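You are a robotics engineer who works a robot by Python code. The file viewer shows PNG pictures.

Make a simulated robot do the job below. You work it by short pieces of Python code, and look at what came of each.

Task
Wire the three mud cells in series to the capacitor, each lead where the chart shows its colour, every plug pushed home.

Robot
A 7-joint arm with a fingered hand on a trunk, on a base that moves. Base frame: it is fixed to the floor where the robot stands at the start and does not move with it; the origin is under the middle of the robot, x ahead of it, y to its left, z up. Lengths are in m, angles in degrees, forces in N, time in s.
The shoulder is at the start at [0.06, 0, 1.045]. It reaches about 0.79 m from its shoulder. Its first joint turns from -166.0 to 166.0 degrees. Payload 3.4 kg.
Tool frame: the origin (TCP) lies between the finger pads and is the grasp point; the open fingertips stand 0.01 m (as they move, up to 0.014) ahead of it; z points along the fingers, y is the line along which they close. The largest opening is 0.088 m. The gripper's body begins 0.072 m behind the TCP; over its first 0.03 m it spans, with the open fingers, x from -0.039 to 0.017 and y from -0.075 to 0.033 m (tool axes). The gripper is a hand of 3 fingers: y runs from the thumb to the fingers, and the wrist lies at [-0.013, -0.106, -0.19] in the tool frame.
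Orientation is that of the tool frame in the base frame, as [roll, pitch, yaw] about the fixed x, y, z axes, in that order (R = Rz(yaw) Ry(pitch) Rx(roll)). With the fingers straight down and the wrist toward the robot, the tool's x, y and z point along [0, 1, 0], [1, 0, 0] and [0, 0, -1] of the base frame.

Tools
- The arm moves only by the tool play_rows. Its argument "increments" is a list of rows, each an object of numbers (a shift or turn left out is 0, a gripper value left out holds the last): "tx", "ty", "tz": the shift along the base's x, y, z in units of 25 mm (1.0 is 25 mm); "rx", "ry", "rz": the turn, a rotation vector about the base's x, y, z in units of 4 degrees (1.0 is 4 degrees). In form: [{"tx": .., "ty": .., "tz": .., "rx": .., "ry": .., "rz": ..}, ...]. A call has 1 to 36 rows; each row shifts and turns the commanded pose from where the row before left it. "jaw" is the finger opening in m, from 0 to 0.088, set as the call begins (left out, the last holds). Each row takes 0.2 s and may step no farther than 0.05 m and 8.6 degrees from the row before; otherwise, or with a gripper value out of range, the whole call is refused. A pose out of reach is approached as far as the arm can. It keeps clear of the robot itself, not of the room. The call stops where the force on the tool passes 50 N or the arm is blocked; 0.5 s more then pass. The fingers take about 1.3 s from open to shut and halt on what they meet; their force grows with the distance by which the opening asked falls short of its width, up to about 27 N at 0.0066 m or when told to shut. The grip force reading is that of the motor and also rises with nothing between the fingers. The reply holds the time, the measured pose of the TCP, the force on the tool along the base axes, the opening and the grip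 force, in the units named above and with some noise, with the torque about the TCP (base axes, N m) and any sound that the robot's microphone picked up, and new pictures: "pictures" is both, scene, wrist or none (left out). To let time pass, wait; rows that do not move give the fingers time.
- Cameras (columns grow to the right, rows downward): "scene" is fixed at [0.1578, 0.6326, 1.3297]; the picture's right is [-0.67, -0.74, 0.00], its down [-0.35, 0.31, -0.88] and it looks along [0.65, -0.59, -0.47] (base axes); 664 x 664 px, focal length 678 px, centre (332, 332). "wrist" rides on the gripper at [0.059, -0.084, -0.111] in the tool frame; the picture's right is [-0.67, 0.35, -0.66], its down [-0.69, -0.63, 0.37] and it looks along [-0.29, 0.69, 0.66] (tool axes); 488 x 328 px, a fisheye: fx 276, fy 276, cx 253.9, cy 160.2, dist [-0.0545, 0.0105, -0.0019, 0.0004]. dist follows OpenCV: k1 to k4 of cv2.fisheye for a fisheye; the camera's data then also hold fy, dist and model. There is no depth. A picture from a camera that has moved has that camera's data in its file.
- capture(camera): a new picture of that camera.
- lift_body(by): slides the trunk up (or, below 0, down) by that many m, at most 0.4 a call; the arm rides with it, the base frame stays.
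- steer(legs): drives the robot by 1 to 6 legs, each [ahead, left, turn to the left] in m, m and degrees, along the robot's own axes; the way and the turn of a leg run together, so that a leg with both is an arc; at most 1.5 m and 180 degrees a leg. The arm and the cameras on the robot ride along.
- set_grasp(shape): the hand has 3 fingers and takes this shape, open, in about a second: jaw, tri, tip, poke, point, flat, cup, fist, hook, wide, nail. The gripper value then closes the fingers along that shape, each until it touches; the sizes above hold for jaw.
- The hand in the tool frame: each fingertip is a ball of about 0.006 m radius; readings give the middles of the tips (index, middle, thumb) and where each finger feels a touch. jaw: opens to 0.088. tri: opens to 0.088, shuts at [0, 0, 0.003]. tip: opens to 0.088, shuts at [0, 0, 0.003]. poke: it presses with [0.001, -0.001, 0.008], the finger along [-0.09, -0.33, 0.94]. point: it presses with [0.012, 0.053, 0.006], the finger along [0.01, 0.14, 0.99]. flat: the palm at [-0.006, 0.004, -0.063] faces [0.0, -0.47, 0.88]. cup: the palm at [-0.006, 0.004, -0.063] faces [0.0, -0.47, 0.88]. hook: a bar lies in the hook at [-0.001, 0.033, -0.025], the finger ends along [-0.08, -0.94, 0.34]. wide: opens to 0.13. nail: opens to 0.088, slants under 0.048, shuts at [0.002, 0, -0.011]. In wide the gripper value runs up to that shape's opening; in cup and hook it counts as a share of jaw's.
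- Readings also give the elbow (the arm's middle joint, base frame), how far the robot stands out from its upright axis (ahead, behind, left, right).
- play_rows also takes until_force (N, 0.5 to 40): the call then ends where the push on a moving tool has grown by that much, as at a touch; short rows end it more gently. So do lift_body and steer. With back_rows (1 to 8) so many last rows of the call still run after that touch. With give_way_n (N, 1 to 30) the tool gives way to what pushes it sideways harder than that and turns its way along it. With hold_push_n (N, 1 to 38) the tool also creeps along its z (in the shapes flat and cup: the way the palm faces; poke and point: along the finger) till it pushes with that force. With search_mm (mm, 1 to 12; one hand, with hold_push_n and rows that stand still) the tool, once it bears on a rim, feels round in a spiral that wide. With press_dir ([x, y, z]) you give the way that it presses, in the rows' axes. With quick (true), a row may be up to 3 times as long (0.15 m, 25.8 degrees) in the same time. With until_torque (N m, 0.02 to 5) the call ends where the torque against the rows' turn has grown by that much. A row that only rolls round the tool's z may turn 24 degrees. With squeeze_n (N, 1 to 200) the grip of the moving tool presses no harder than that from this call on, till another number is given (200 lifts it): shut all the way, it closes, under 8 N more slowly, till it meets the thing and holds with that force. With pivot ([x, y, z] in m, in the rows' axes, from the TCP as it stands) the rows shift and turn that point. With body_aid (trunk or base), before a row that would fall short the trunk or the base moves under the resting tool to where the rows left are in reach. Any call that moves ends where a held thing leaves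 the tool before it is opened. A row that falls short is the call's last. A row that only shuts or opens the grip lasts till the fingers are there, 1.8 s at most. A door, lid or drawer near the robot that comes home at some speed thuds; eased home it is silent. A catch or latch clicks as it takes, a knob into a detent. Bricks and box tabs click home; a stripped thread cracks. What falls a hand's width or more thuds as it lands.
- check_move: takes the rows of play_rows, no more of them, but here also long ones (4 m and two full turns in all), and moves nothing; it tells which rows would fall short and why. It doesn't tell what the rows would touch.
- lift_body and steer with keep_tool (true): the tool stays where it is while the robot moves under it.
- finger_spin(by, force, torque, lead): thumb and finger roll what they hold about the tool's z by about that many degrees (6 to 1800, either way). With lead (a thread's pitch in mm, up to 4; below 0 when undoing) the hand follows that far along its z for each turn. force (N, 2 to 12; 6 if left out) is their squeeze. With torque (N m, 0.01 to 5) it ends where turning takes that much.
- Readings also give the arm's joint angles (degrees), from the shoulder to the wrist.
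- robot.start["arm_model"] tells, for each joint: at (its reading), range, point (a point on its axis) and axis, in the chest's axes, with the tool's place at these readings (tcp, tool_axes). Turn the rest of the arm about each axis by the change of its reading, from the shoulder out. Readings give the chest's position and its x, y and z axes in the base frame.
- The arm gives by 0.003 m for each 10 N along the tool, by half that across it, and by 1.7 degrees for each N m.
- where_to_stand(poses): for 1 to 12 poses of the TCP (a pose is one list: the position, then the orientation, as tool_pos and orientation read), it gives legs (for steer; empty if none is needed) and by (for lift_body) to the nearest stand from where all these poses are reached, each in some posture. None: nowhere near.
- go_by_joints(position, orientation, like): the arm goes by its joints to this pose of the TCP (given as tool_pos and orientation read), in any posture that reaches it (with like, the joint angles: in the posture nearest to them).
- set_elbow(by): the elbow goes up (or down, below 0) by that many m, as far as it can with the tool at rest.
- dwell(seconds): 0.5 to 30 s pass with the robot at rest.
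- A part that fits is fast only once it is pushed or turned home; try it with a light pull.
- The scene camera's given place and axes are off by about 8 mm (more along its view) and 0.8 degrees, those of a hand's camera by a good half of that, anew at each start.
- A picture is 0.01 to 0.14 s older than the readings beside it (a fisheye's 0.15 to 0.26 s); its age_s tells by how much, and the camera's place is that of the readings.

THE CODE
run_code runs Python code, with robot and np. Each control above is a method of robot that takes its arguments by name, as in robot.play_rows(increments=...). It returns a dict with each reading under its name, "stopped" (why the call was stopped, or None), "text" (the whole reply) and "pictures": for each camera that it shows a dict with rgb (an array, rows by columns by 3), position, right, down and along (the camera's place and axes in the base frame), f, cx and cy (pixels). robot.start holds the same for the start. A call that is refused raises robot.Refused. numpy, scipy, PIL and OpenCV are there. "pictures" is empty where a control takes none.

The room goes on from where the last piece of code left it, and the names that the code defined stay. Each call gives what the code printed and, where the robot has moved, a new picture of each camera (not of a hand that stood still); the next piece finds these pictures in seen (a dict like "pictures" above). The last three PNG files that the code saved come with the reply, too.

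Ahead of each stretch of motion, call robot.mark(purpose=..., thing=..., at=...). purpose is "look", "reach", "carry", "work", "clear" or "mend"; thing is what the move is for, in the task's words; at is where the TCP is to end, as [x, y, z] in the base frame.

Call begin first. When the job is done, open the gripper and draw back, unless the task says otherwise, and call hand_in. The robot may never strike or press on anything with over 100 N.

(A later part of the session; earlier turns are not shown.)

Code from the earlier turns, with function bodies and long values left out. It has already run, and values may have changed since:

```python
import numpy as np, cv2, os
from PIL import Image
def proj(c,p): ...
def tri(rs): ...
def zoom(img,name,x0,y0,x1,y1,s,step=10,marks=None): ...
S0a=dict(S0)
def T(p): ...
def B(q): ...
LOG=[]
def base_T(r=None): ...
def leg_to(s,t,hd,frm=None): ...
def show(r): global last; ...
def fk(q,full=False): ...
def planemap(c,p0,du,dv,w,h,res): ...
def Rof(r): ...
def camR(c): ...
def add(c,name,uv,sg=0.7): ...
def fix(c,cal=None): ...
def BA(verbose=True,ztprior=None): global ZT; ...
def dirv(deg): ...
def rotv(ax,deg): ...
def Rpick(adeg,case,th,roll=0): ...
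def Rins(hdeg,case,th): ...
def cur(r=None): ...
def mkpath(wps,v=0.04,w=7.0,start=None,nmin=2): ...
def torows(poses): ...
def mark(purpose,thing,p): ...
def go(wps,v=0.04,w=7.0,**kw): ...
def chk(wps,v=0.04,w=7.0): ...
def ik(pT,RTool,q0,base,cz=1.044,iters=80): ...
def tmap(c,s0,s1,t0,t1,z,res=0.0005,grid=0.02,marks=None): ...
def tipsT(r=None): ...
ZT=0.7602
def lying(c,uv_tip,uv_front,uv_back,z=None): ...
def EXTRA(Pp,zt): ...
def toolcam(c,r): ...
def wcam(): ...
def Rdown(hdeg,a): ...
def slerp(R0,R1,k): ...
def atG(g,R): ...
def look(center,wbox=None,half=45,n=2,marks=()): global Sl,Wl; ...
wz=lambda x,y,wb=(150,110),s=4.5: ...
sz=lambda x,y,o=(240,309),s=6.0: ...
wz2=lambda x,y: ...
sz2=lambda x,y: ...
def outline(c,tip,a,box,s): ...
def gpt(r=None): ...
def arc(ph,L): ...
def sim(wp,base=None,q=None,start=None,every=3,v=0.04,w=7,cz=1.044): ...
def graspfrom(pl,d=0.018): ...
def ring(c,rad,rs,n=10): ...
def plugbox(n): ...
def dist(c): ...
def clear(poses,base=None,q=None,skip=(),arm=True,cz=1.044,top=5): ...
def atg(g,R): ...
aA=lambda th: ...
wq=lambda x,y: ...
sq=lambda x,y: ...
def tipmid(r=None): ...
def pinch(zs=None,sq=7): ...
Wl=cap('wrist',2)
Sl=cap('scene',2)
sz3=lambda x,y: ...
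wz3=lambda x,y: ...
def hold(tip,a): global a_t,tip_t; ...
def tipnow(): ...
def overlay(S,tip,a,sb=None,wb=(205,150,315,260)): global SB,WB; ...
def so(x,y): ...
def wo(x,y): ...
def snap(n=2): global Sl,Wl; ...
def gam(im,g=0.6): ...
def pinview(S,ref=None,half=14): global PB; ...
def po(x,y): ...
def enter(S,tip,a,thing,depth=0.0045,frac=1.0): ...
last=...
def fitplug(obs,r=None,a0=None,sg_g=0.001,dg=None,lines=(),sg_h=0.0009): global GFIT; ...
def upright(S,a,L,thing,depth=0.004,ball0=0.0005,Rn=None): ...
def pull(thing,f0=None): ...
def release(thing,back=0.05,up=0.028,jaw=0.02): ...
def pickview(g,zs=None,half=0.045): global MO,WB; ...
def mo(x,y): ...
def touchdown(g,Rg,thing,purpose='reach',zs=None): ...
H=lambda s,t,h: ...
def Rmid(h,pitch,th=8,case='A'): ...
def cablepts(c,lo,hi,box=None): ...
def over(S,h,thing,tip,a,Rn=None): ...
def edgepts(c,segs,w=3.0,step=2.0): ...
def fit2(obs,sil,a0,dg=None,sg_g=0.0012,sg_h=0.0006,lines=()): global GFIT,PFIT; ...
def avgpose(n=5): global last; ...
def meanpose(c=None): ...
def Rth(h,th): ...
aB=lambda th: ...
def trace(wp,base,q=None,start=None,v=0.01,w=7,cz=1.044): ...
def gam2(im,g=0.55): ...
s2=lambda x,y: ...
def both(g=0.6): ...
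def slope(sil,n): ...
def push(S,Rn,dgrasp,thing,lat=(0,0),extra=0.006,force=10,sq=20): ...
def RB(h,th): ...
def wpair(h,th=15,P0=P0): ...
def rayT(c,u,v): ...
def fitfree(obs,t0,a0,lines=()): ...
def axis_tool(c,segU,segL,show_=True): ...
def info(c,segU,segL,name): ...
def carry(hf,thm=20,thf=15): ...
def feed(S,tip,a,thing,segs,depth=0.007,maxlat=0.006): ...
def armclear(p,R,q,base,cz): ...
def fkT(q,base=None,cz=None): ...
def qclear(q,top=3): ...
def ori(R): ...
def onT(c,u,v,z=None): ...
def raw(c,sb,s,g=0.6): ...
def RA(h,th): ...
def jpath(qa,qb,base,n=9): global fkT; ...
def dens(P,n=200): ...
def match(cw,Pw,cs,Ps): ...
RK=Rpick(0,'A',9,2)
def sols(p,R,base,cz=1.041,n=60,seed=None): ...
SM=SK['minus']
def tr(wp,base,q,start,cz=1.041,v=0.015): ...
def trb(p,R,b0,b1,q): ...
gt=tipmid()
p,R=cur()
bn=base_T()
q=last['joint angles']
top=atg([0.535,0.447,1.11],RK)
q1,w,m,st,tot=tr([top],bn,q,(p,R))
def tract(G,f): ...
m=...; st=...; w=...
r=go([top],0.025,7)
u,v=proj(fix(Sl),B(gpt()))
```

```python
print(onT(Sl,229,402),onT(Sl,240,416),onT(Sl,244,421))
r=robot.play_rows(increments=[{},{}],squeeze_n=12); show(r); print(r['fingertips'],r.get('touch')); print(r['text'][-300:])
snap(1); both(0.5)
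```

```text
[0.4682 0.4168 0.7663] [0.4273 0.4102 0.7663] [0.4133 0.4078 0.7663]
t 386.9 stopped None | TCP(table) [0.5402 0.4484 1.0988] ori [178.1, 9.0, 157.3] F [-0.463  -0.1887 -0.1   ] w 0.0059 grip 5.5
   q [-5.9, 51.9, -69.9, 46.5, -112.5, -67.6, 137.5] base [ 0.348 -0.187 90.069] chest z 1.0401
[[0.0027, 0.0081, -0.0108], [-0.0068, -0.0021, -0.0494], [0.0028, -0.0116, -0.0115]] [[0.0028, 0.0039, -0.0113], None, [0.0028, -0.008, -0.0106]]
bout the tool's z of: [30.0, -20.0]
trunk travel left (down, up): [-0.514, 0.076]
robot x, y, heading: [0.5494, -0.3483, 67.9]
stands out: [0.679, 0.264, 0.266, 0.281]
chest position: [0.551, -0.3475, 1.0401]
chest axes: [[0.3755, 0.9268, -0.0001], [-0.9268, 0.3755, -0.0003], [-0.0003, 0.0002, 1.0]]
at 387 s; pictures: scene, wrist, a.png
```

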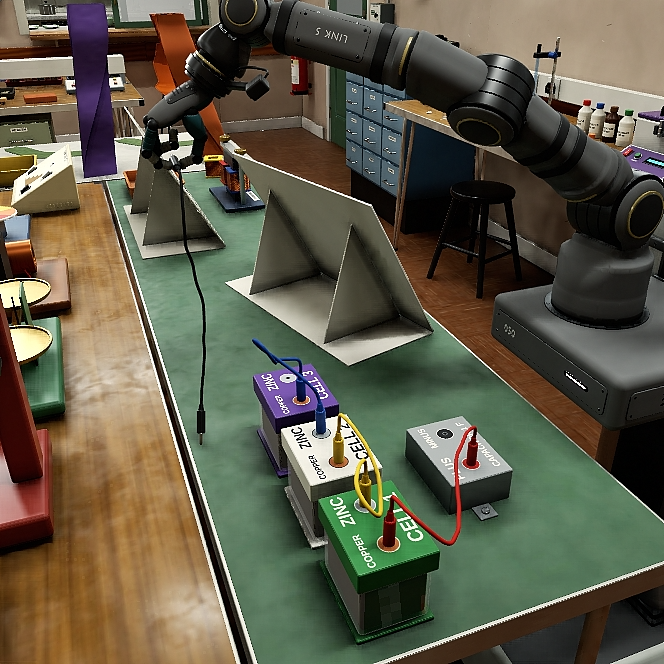

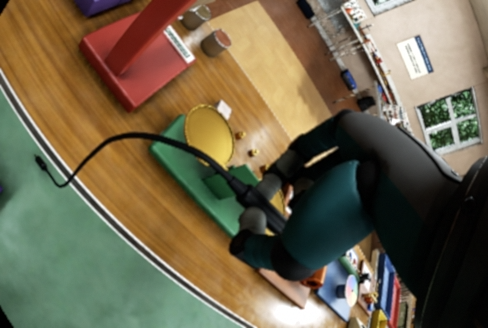

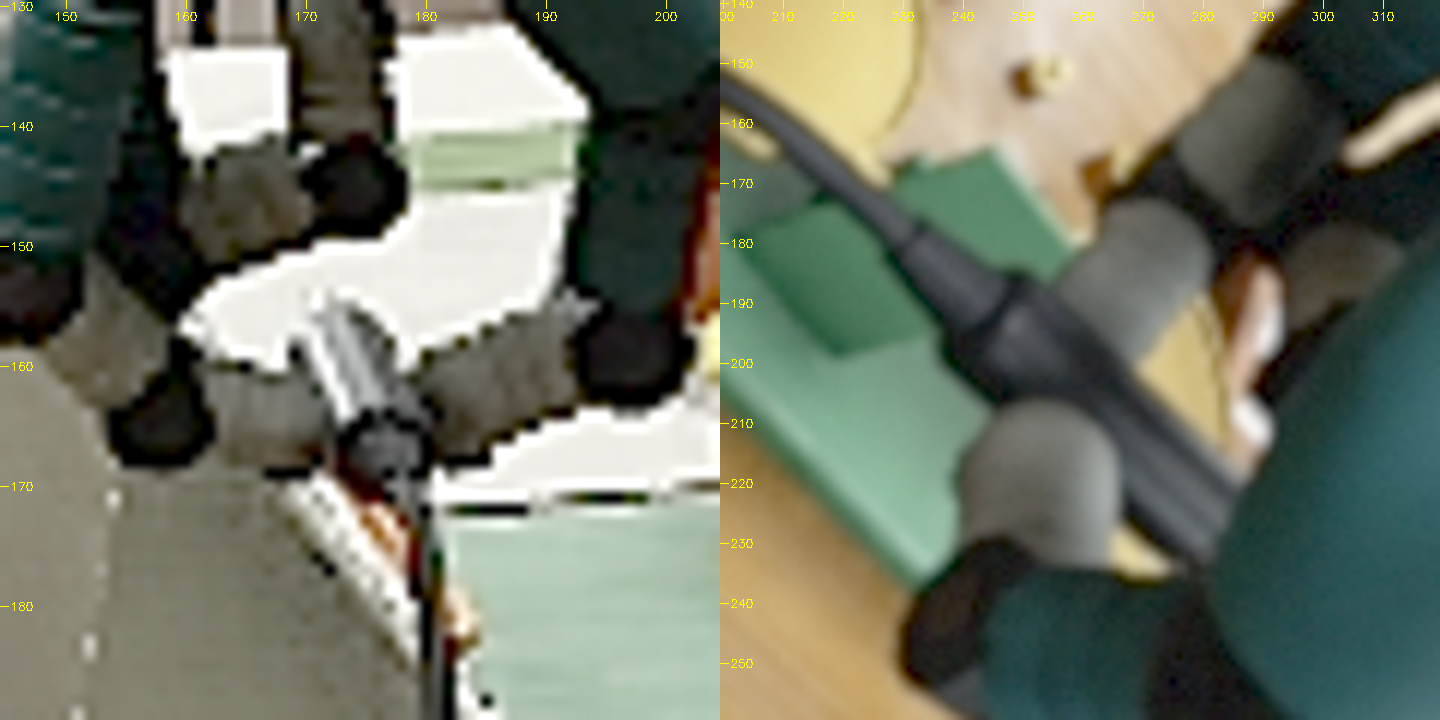

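```python
print(tri([rayT(fix(Sl),201,421),rayT(fix(Wl),40,162)]))
for W_,S_,l in LOG: print(l['t'],l['shape'],l['width'],l['grip_force'],end=' | ')
snap(1)
A=zoom(gam2(Sl['rgb'],0.7),None,150,350,270,470,6,10); Bq=zoom(gam2(Wl['rgb'],0.7),None,0,110,120,230,6,10)
Image.fromarray(np.hstack([A,Bq])).save('a.png')
```

```text
(array([0.4094, 0.4702, 0.7852]), [np.float64(0.0022913580160865274), np.float64(0.002291358016086437)])
60.5 nail 0.0064 4.1 | 62.9 nail 0.0053 6.2 | 65.4 nail 0.0052 6.2 | 66.9 nail 0.0049 15.1 | 68.4 nail 0.0049 14.1 | 70.9 nail 0.005 14.6 | 71.9 nail 0.005 14.9 | 73.0 nail 0.0055 6.7 | 101.2 nail 0.0 15.1 | 117.8 nail 0.0064 6.9 | 119.7 nail 0.0068 7.1 | 119.7 nail 0.0068 7.1 | 132.5 nail 0.0071 7.1 | 133.5 nail 0.0071 7.6 | 134.5 nail 0.0071 6.9 | 135.5 nail 0.0071 6.4 | 137.2 nail 0.0064 6.7 | 138.9 nail 0.006 6.5 | 141.0 nail 0.0053 6.6 | 143.2 nail 0.0182 0.1 | 146.3 nail 0.0077 20.0 | 148.2 nail 0.0063 20.5 | 149.3 nail 0.0057 20.0 | 161.5 nail 0.0229 0.1 | 167.1 nail 0.0075 7.0 | 175.5 nail 0.0056 4.7 | 177.4 nail 0.0057 4.3 | 177.4 nail 0.0057 4.3 | 183.0 nail 0.0059 3.9 | 183.0 nail 0.0059 3.9 | 189.6 nail 0.0057 8.9 | 191.3 nail 0.0058 4.3 | 195.0 nail 0.0052 4.6 | 195.0 nail 0.0052 4.6 | 198.8 nail 0.0065 4.9 | 205.9 nail 0.0061 6.5 | 212.5 nail 0.0058 6.2 | 215.6 nail 0.0031 6.0 | 215.6 nail 0.0031 6.0 | 224.8 nail 0.0061 11.3 | 230.4 nail 0.0046 5.5 | 236.1 nail 0.0045 8.0 | 238.9 nail 0.0042 20.4 | 241.0 nail 0.0049 20.1 | 242.2 nail 0.0041 19.5 | 249.2 nail 0.0352 0.1 | 254.3 jaw 0.0407 0.1 | 255.8 jaw 0.0293 0.1 | 257.5 jaw 0.0039 12.5 | 260.2 nail 0.0253 4.9 | 264.6 nail 0.0831 0.0 | 264.6 nail 0.0831 0.0 | 267.0 nail 0.0225 0.0 | 270.8 nail 0.0083 6.9 | 275.4 nail 0.007 7.4 | 277.6 nail 0.007 7.0 | 279.6 nail 0.0052 16.9 | 280.9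 nail 0.0053 17.1 | 286.9 nail 0.0214 0.0 | 292.1 nail 0.0214 0.1 | 296.0 nail 0.0215 0.1 | 300.8 nail 0.0072 9.0 | 314.6 nail 0.0068 9.0 | 318.4 nail 0.0069 8.8 | 320.4 nail 0.0071 9.3 | 320.4 nail 0.0071 9.3 | 322.6 nail 0.0071 9.1 | 324.5 nail 0.0064 17.0 | 325.8 nail 0.0064 16.8 | 332.6 nail 0.0229 0.1 | 334.6 nail 0.0229 0.0 | 337.9 nail 0.0217 0.1 | 341.9 nail 0.0069 4.3 | 348.1 nail 0.0061 5.9 | 349.7 nail 0.0061 6.0 | 351.9 nail 0.0053 9.0 | 354.6 nail 0.0042 17.2 | 354.6 nail 0.0042 17.2 | 356.4 nail 0.0041 16.7 | 357.0 nail 0.0035 16.8 | 361.9 nail 0.0217 0.0 | 365.5 nail 0.0218 0.0 | 371.7 nail 0.0218 0.1 | 373.7 nail 0.0218 0.1 | 376.9 nail 0.0224 0.1 | 380.3 nail 0.006 5.4 | 384.0 nail 0.0059 5.6 | 386.9 nail 0.0059 5.5 |
at 387 s; pictures: a.png
```

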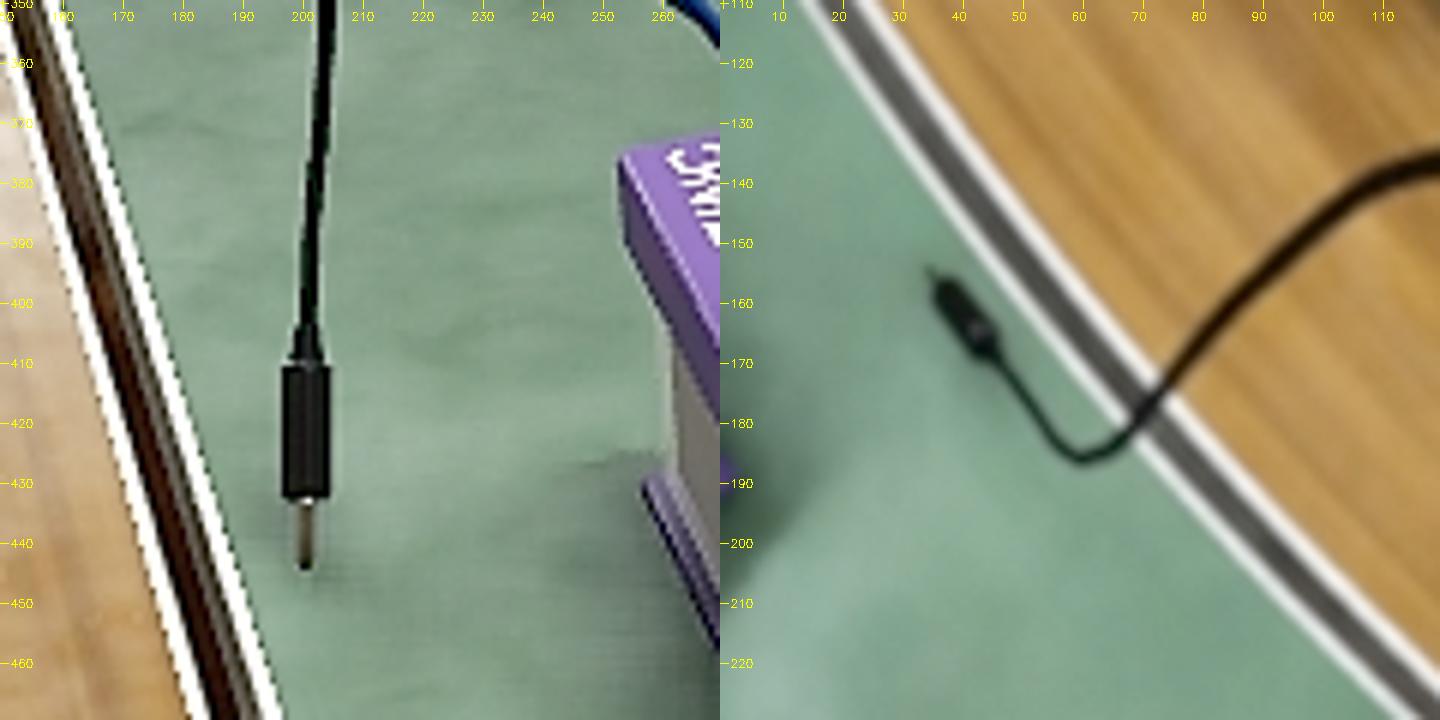

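```python
b1=(0.28,-0.44,90); bn=base_T(); p,R=cur()
mark('carry','black lead, first plug',p+[b1[0]-bn[0],b1[1]-bn[1],0])
r=robot.steer(legs=[leg_to(*b1)]); show(r); print(r['fingertips'],r.get('touch'))
snap(1); u,v=proj(fix(Sl),B(gpt())); SB=(int(u)-30,int(v)-30,int(u)+30,int(v)+30); both(0.5)
```

```text
t 389.0 stopped None | TCP(table) [0.4721 0.1974 1.0983] ori [178.1, 9.0, 157.3] F [-0.7237 -0.0789  0.3   ] w 0.0059 grip 5.5
   q [-6.0, 51.9, -69.9, 46.7, -112.5, -67.6, 137.4] base [ 0.273 -0.438 90.369] chest z 1.0394
[[0.0027, 0.0081, -0.0108], [-0.0068, -0.0021, -0.0494], [0.0028, -0.0116, -0.0115]] [[0.0033, 0.0042, -0.0114], None, [0.0028, -0.0081, -0.011]]
at 389 s; pictures: scene, wrist, a.png
```

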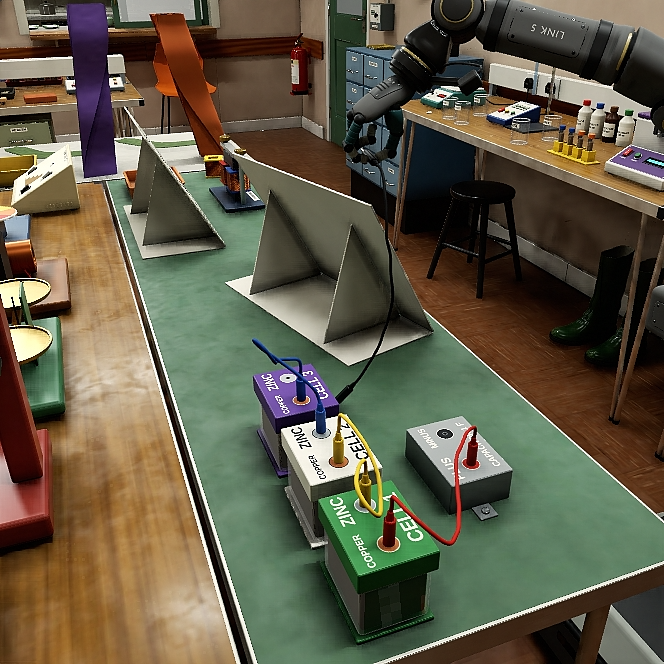

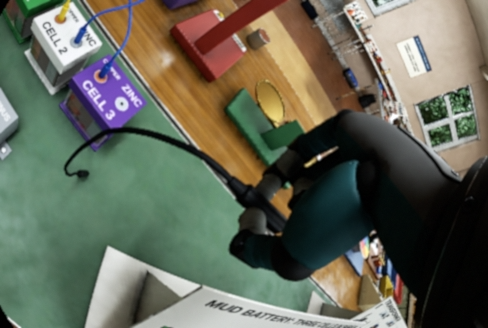

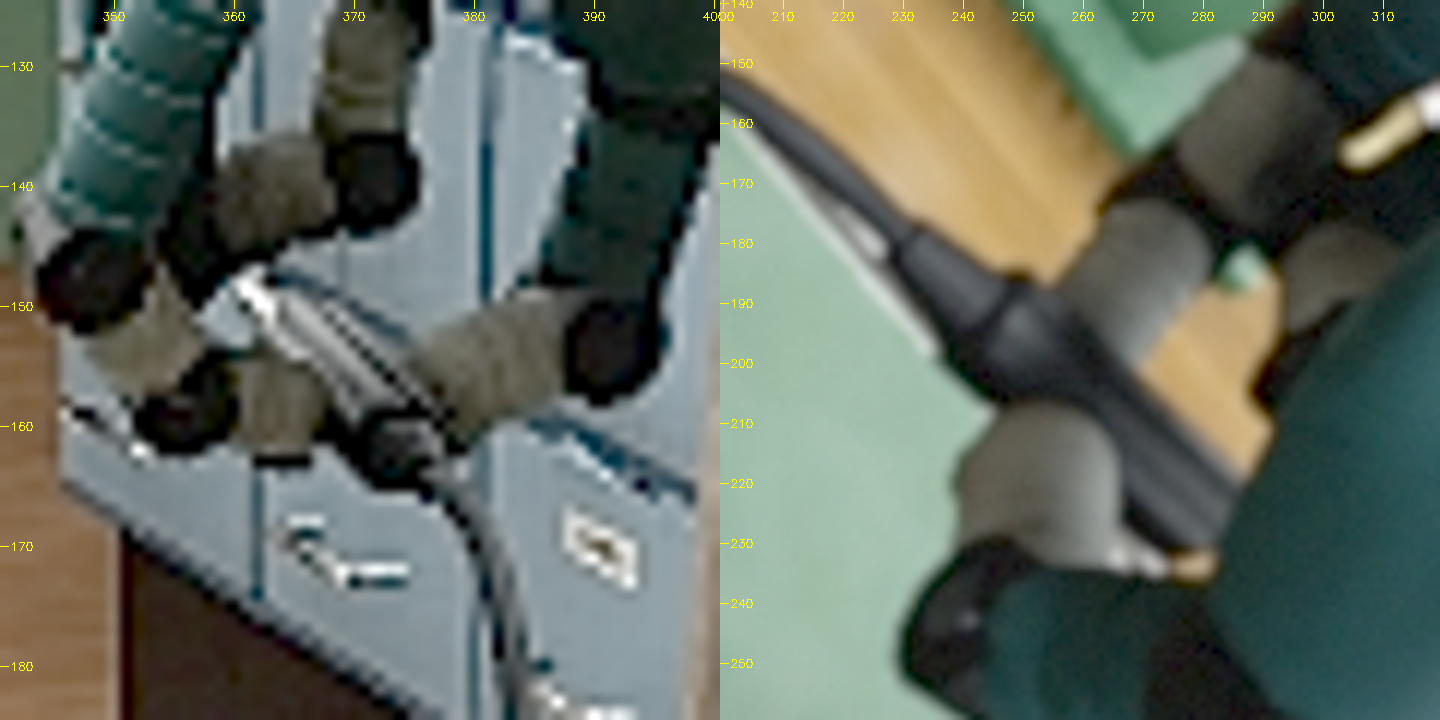

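```python
snap(2)
A=zoom(gam2(Sl['rgb'],0.7),None,310,340,430,460,6,10); Bq=zoom(gam2(Wl['rgb'],0.7),None,20,110,140,230,6,10)
Image.fromarray(np.hstack([A,Bq])).save('b.png'); both(0.5)
```

```text
at 390 s; pictures: b.png, a.png
```

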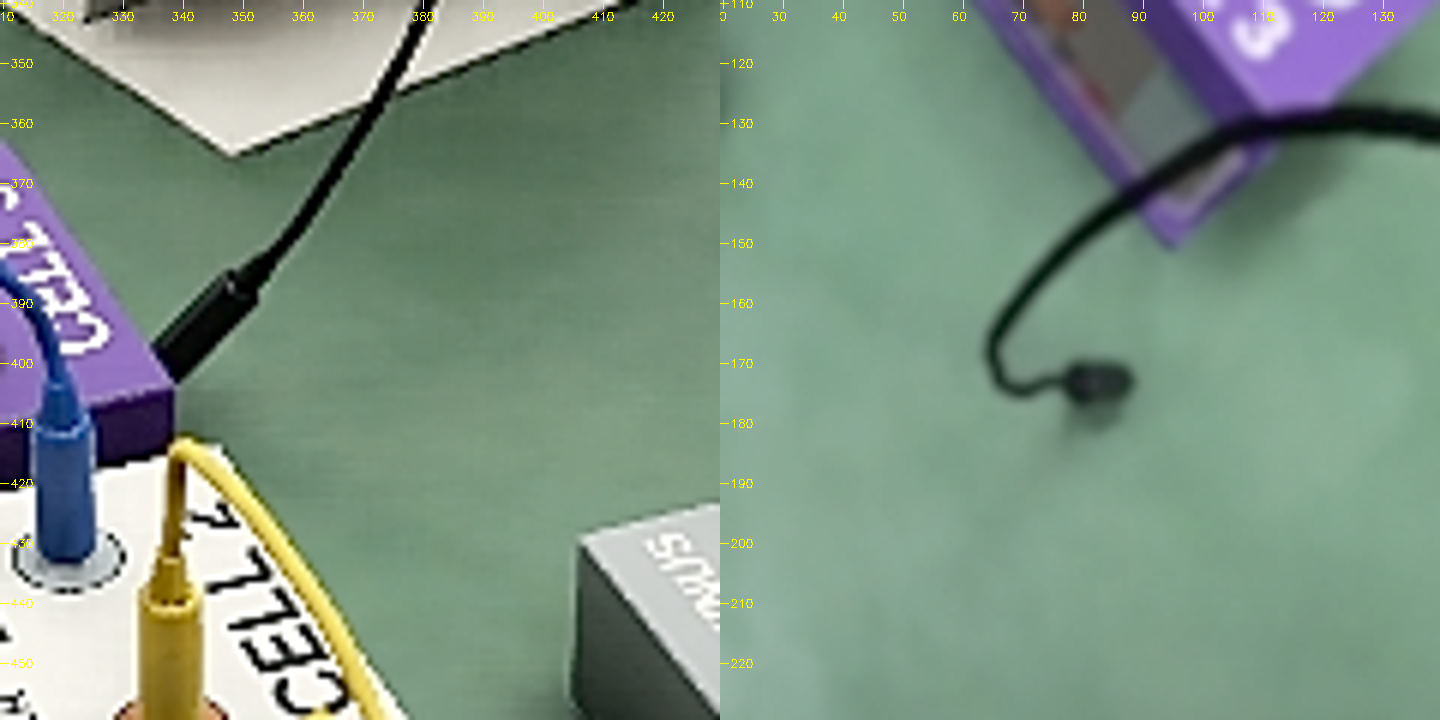

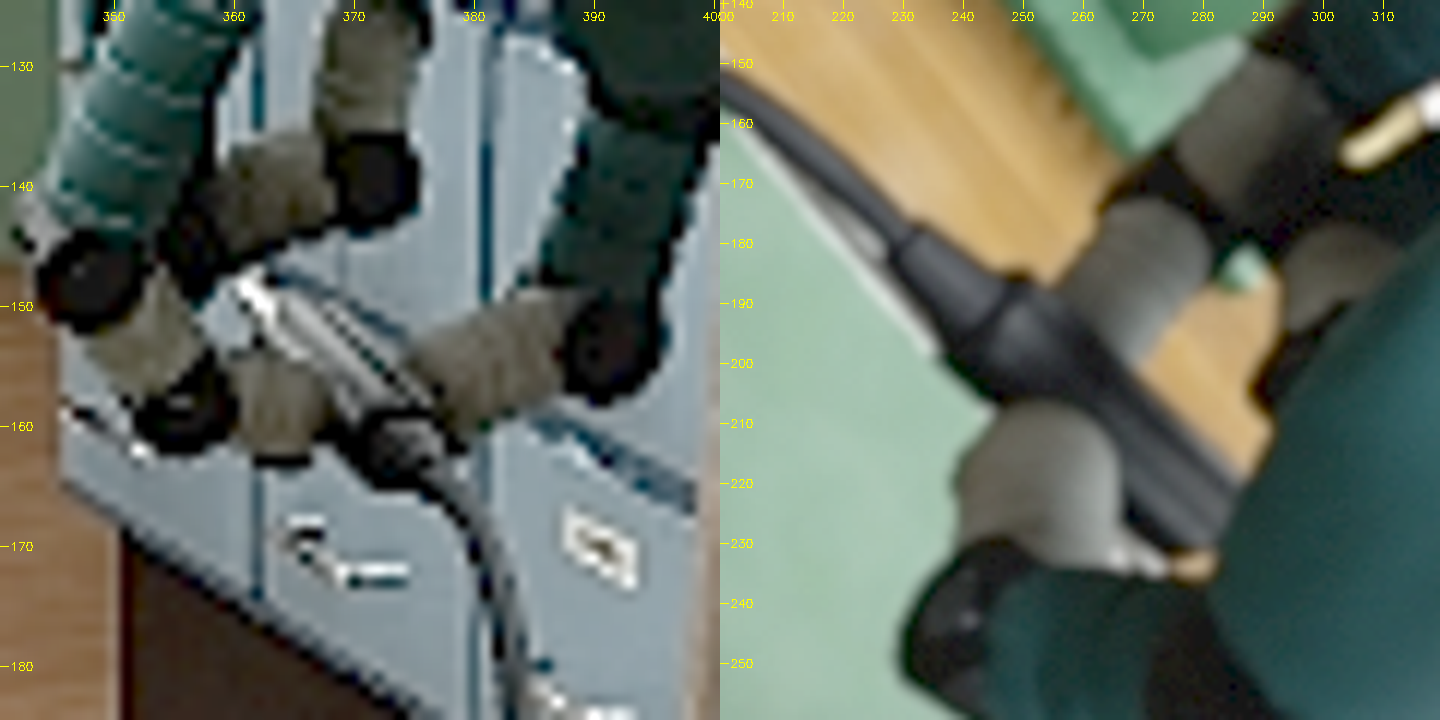

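```python
print(tri([rayT(fix(Sl),344,394),rayT(fix(Wl),83.5,173.5)]))
p,R=cur()
sil=edgepts(Wl,[((269,202.5),(284,218),0.0057),((267,223),(276,231),0.0057)],w=2.5)
obs=[(Sl,0.002,361,148.2,0.6),(Sl,0.0465,373.8,162,0.7),(Wl,0.0565,230.5,181,1.0),(Wl,0.0465,245.5,195,1.2)]
tip,a=fit2(obs,sil,R@np.array([-1.,0,0]))
at=R.T@a; print('theta',np.degrees(np.arctan2(at[2],-at[0])),'side',np.degrees(np.arcsin(at[1])))
```

```text
(array([0.4038, 0.2623, 0.7846]), [np.float64(0.0027489858292180543), np.float64(0.0027489858292180113)])
tip [0.5042 0.1972 1.1127] +- [0.7 0.7 0.7] axis [0.9851 0.0094 0.1715] tilt 99.9 tool axis [-0.9997  0.02   -0.0139] grasp 0.0366 dh [-0.4 -0.2 -1.1 -0.4] 
res [-0.5 -0.7 -0.3 -2.1  0.5 -0.2 -0.5 -1.4 -0.2 -1.   1.1  0.  -0.6 -0.3 -1.9 -1.   0.4  0.4  0.3  0.   0.1 -0.2 -0.4 -0.2  0.2 -0.  -0.5 -1.7 -0.1  0.1  0.2
  0.2  0.3  0.3]
theta -0.839954154784013 side 1.0892660713633624
at 390 s; pictures: none, as the robot has not moved
```

```python
gt=tipmid(); p,R=cur(); bn=base_T(); q=last['joint angles']
Rh=RA(120,8)
wp=[atg([0.495,0.135,1.11],RK),atg([0.43,0.125,1.10],slerp(RK,Rh,0.08)),atg([0.335,0.15,1.065],slerp(RK,Rh,0.42)),atg([0.255,0.175,1.0],slerp(RK,Rh,0.82)),atg(SM+[-0.002,0.002,0.12],Rh),atg(SM+[-0.002,0.004,0.056],Rh)]
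print(tr(wp,bn,q,(p,R)))
P_=mkpath(wp,0.025,6); print(len(P_)); clear(P_,cz=1.04)
r=robot.check_move(increments=torows(P_)[:36]); print(r['text'])
```

```text
(array([-45.4597,  71.2937, -43.149 , 106.242 ,  27.6099, -54.4532, 116.7717]), np.float64(0.0001492297675388428), np.float64(27.756345684146382), np.float64(10.731134254346898), np.float64(523.6532157472765))
28
clear: [(('thumb', 'rloop'), 20, 25), (('thumb', 'p_plus'), 22, 27), (('fing', 'cap'), 35, 27), (('palm', 'cap'), 36, 27), (('thumb', 'cap'), 46, 27)] ik err 0.0002 q [-45.  71. -43. 106.  27. -54. 117.]
every row is in reach
fingertips at the last pose, as now bent (base frame): [[0.599, 0.045, 0.861], [0.595, 0.004, 0.857], [0.579, 0.041, 0.861]]
at 390 s; pictures: scene, wrist
```

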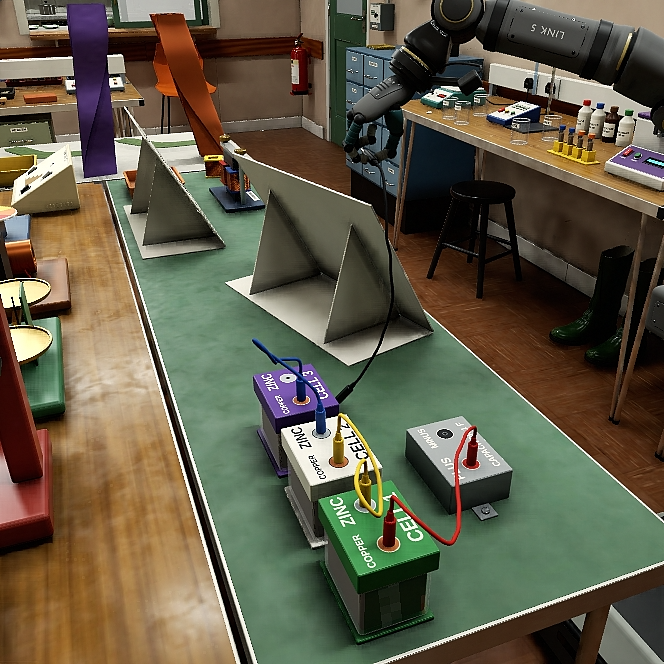

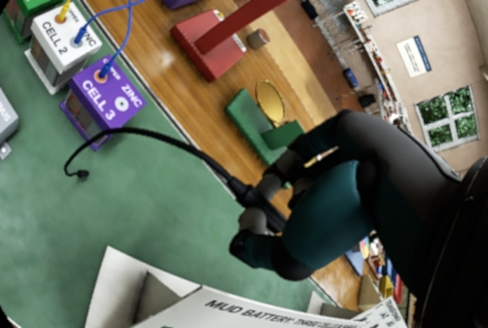

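```python
mark('carry','black plug to capacitor MINUS',wp[-1][0])
r=go(wp,0.025,6); print(r['fingertips'],r.get('touch'))
snap(2); u,v=proj(fix(Sl),B(SM)); SB=(int(u)-30,int(v)-52,int(u)+30,int(v)+8); WB=(210,150,330,270); both(0.5)
```

```text
t 395.4 stopped None | TCP(table) [0.2341 0.2004 0.8555] ori [-179.1, -81.9, 97.1] F [-0.1303  0.0549 -0.4   ] w 0.0062 grip 5.8
   q [-48.1, 73.1, -44.7, 105.7, 29.2, -53.0, 118.1] base [ 0.273 -0.438 90.369] chest z 1.0421
   rows 27 err mm [ 0.8 -0.8  1.6] deg 0.23
[[0.0033, 0.0065, -0.0095], [-0.0068, -0.0021, -0.0494], [0.0028, -0.0116, -0.0115]] [[0.0032, 0.0036, -0.0104], None, [0.0029, -0.0089, -0.0115]]
at 395 s; pictures: scene, wrist, a.png
```

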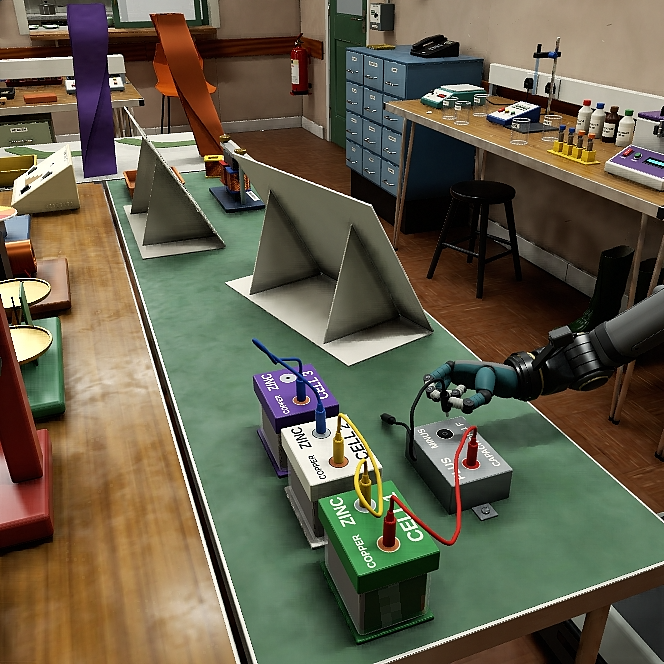

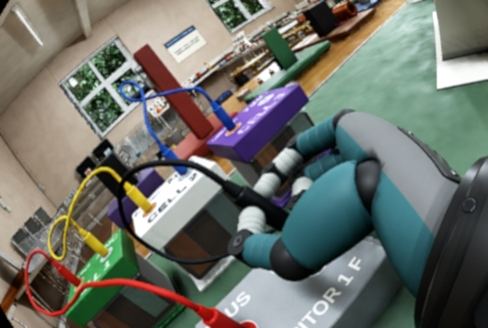

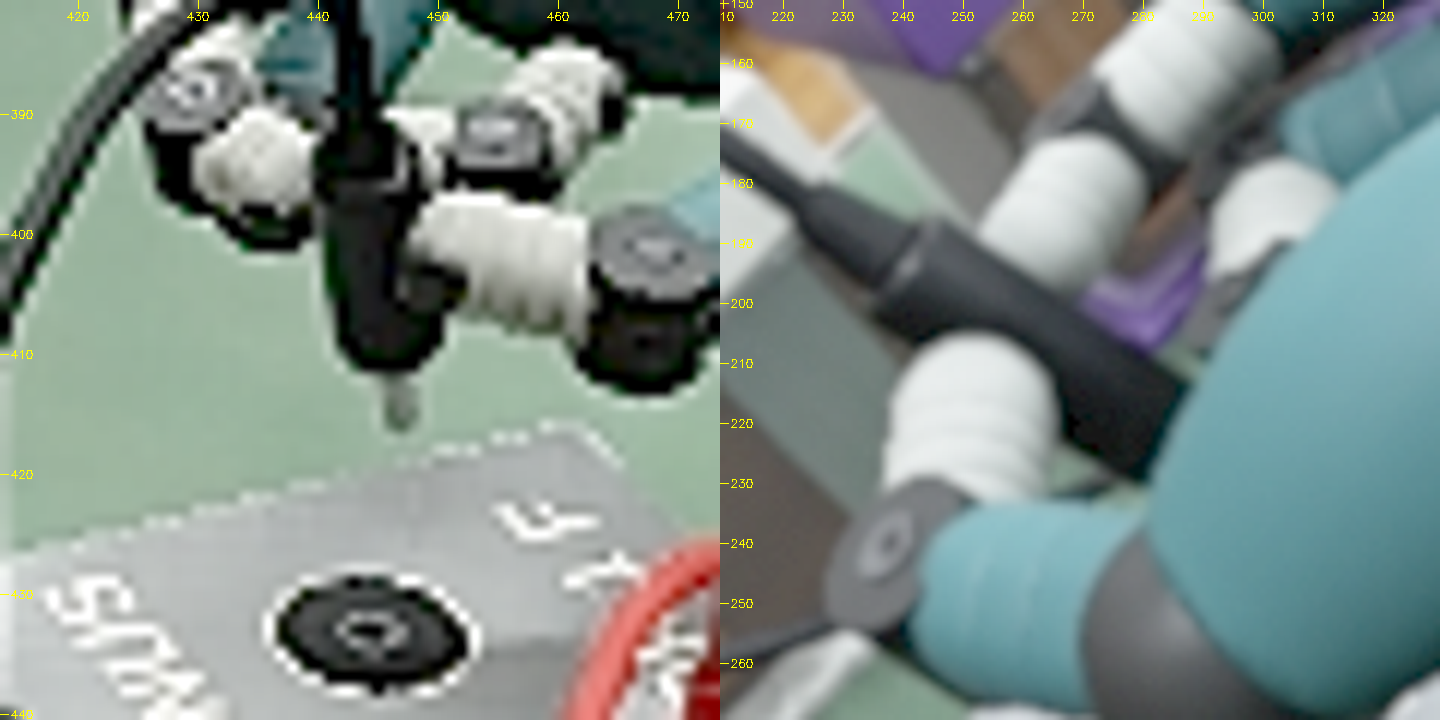

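```python
snap(2); both(0.5)
p,R=cur()
segs=[((268,201),(284,212),0.0057),((269,223),(278,228.5),0.0057)]
sil=edgepts(Wl,segs,w=2.5)
obs=[(Sl,0.002,446.8,414.6,0.4),(Sl,0.0465,444.2,394.3,0.8),(Wl,0.0565,224.5,183.5,1.0),(Wl,0.0465,240.5,193.5,1.2)]
tip,a=fit2(obs,sil,np.array([0,0,-1.]),dg=0.0366)
at=R.T@a; print('theta',np.degrees(np.arctan2(at[2],-at[0])),'side',np.degrees(np.arcsin(at[1])),'tip-S',(tip-SM)*1e3)
Image.fromarray(tmap(Sl,0.25,0.5,0.12,0.33,ZT+0.0057,0.0003,0.02)).save('b.png')
```

```text
tip [0.2466 0.1805 0.8267] +- [0.6 0.6 0.5] axis [ 0.2252 -0.2932 -0.9291] tilt 21.7 tool axis [-0.9715  0.0488 -0.2319] grasp 0.0354 dh [ 0.6  0.1  0.6 -0.2] 
res [ 0.5  1.4 -0.1 -0.5 -0.5  0.6 -0.1  0.9 -0.7 -0.3 -0.1  0.   1.   0.2  1.  -0.4 -1.4  0.2 -0.1 -0.3 -0.6 -0.4  0.4  0.8  0.1 -0.2 -0.6  0.3  0.2  0.1 -0.1
 -0.4  0.2]
theta -13.43900943855046 side 2.8331240021209103 tip-S [ 5.9019 -5.0961 21.3006]
at 395 s; pictures: a.png, b.png
```

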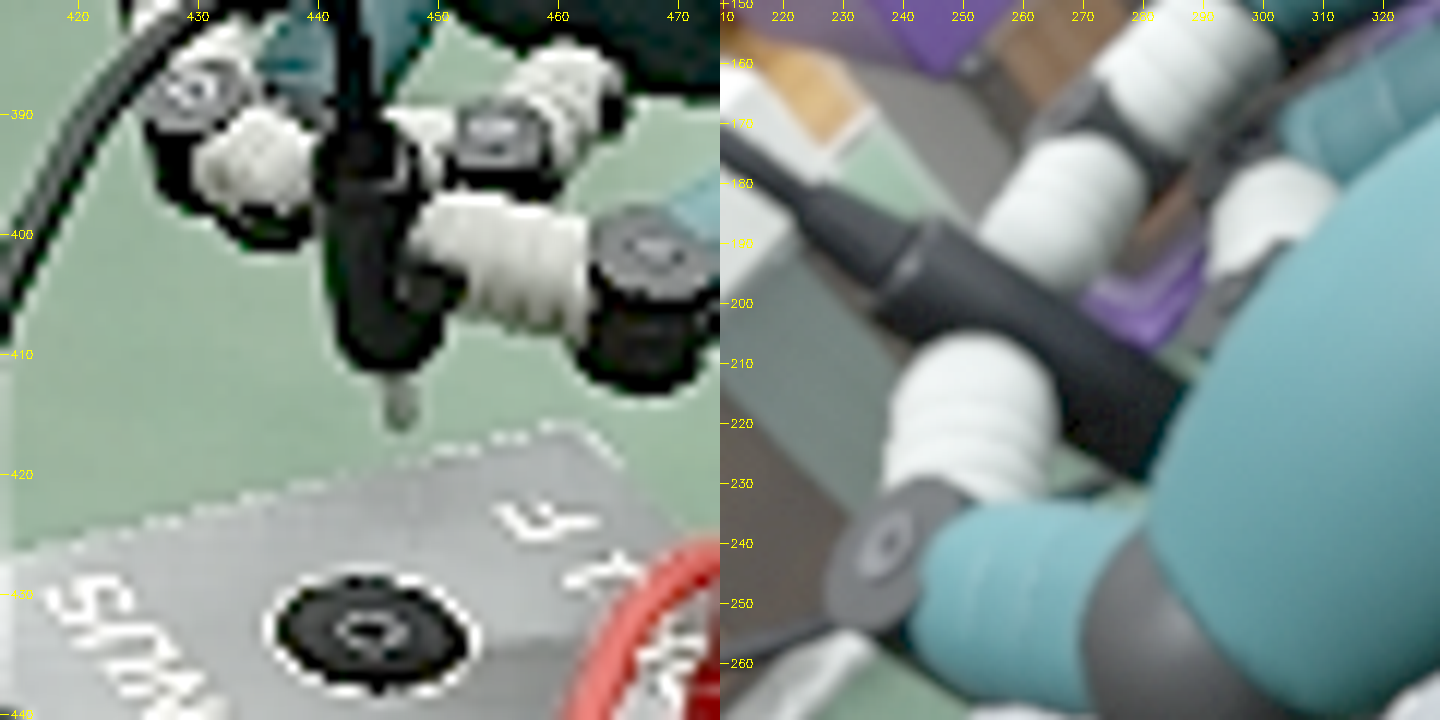

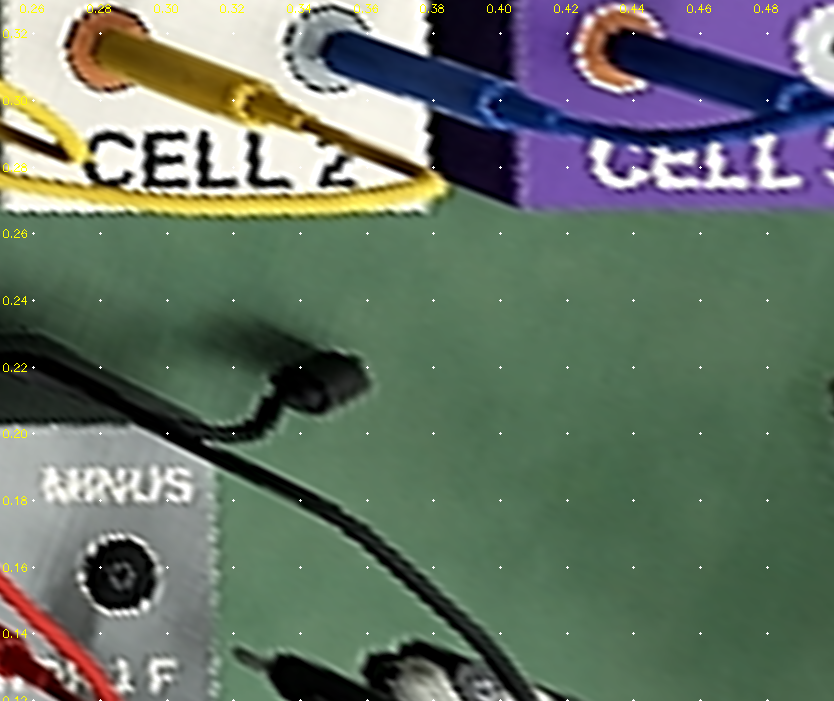

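```python
p,R=cur(); pf,Rf=PFIT
Rn=RA(120,2); tt=R.T@(tip-pf); an=Rn@(R.T@a)
pn=SM+[0,0,0.0022]-an*0.006+an*0.002-Rn@tt   # ball centre 6 mm up the axis from the hole
print(an,(pn-pf)*1e3)
clear([(pn,Rn),(pn+an*0.013,Rn)],cz=1.042)
mark('carry','black plug to capacitor MINUS',pn)
r=go([(p+(pn-pf),Rn)],0.006,3); print(r['fingertips'],r.get('touch'))
snap(3); both(0.5); pinview(SM)
```

```text
[ 0.1757 -0.2056 -0.9627] [ -5.0326   3.1986 -12.9578]
clear: [(('palm', 'cap'), 3, 1), (('fing', 'cap'), 5, 1), (('thumb', 'p_plus'), 14, 0), (('wrist', 'table'), 15, 1), (('thumb', 'rloop'), 15, 0)] ik err 0.0 q [-44.  81. -41.  99.  36. -60. 119.]
t 396.7 stopped None | TCP(table) [0.2292 0.2037 0.8443] ori [-176.5, -87.9, 94.2] F [ 0.6346 -0.4973  0.2   ] w 0.0062 grip 5.1
   q [-47.0, 78.0, -42.5, 101.1, 36.2, -57.4, 118.6] base [ 0.273 -0.438 90.369] chest z 1.0381
   rows 4 err mm [-0.1 -0.1 -1.8] deg 0.21
[[0.0033, 0.0065, -0.0095], [-0.0068, -0.0021, -0.0494], [0.0028, -0.0116, -0.0115]] [[0.0029, 0.0035, -0.0111], None, [0.0035, -0.0077, -0.0113]]
pin box (430, 411, 458, 441) 24 socket px 444.6500970472013 433.13027221071525
at 397 s; pictures: scene, wrist, a.png, b.png
```

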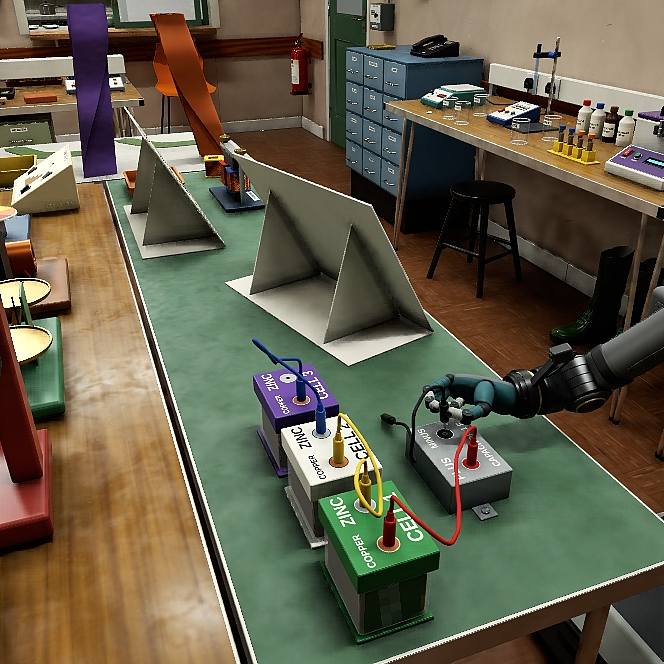

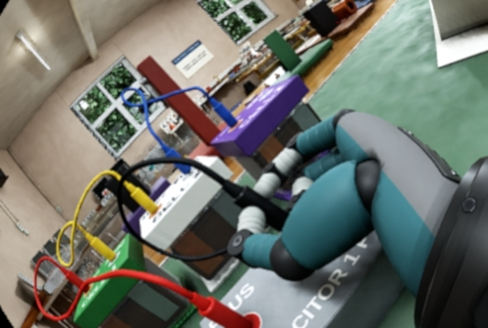

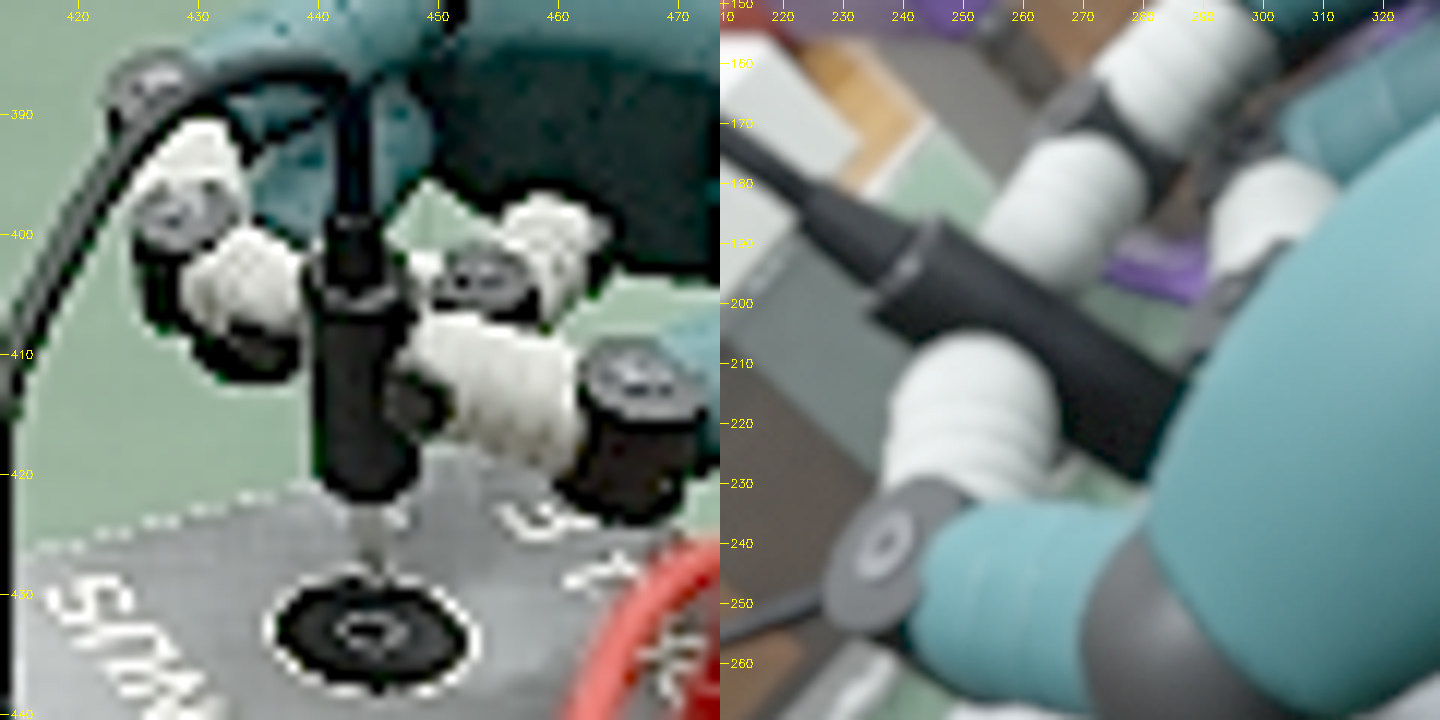

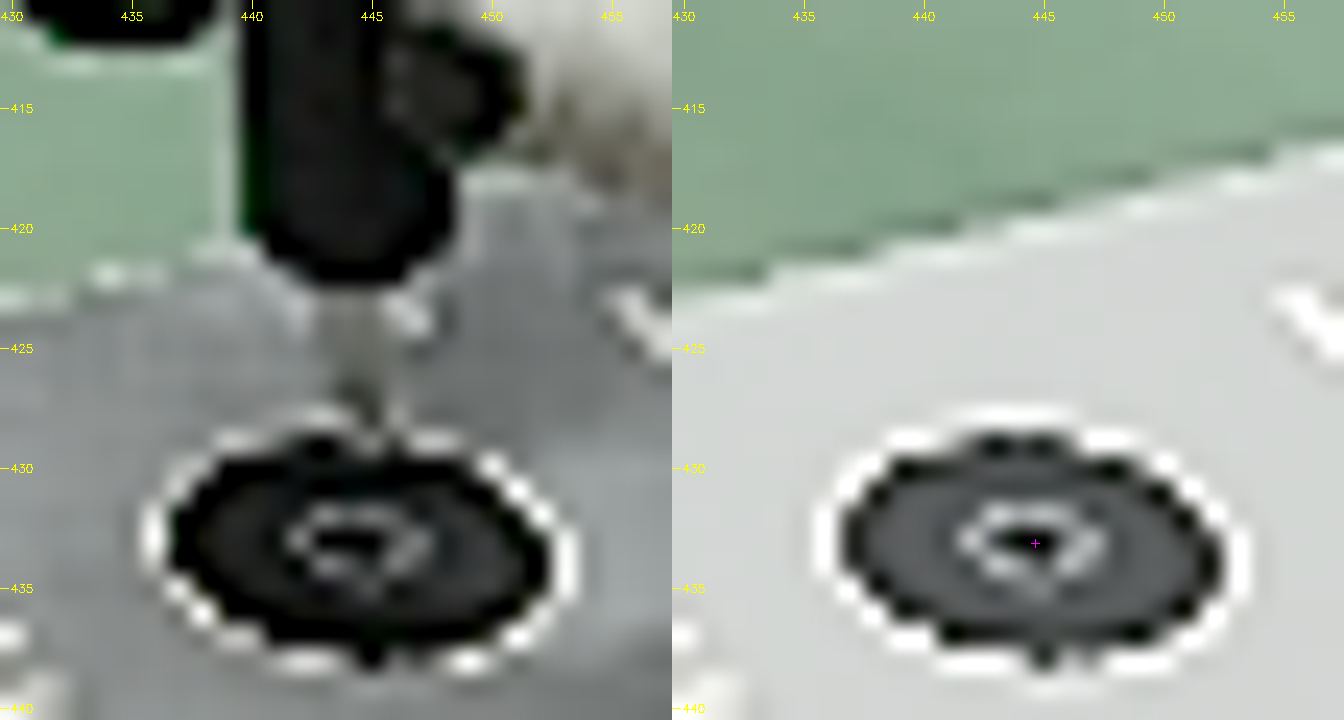

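```python
p,R=cur()
segs=[((268,201),(284,212),0.0057),((269,223),(278,228.5),0.0057)]
sil=edgepts(Wl,segs,w=2.5)
obs=[(Sl,0.002,444.4,427.5,0.4),(Sl,0.0465,443.3,404.2,0.6),(Sl,0.0165,444.0,420.0,0.6),(Wl,0.0565,224.2,183.5,1.0),(Wl,0.0465,240.3,193.5,1.2)]
tip,a=fit2(obs,sil,an,dg=0.036)
at=R.T@a; print('theta',np.degrees(np.arctan2(at[2],-at[0])),'side',np.degrees(np.arcsin(at[1])),'tip-S',(tip-SM)*1e3)
r=feed(SM,tip,a,'black plug into capacitor MINUS',segs,depth=0.0065)
print(r['fingertips'],r.get('touch'))
```

```text
tip [0.2398 0.187  0.8134] +- [0.5 0.6 0.5] axis [ 0.1636 -0.2061 -0.9648] tilt 15.3 tool axis [-0.9735  0.0413 -0.225 ] grasp 0.0354 dh [ 0.1  0.1  0.1 -0.2] 
res [ 0.1  0.3 -0.  -0.5  0.1  0.1  0.   0.1  0.1  0.7 -0.7 -0.4 -0.  -0.   0.2  0.1  0.1 -0.5 -0.7  0.2  0.2 -0.1 -0.2 -0.1 -0.1  0.   0.1 -0.  -0.2 -0.2 -0.1
  0.   0.   0.1  0.1]
theta -12.999546962875524 side 2.3746237175830673 tip-S [-0.9809  1.4279  8.0452]
edge slope 33.38434250342912 33.79766230771565
t 398.8 stopped stopped in row 8: the force on the tool changed by as much as was asked; the commanded pose now lies on the row's line, as far along as the tool got | TCP(table) [0.2315 0.2003 0.8324] ori [-179.3, -87.9, 97.0] F [-0.7478  0.7751  2.6   ] w 0.0056 grip 7.6
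   q [-46.2, 79.8, -41.4, 100.1, 37.1, -58.6, 118.3] base [ 0.273 -0.438 90.369] chest z 1.0382
[-6.3249  4.4845 30.4302]
[[0.0033, 0.0065, -0.0095], [-0.0068, -0.0021, -0.0494], [0.0028, -0.0116, -0.0115]] [[0.0034, 0.0044, -0.0102], None, [0.0026, -0.0079, -0.011]]
at 399 s; pictures: scene, wrist, a.png
```

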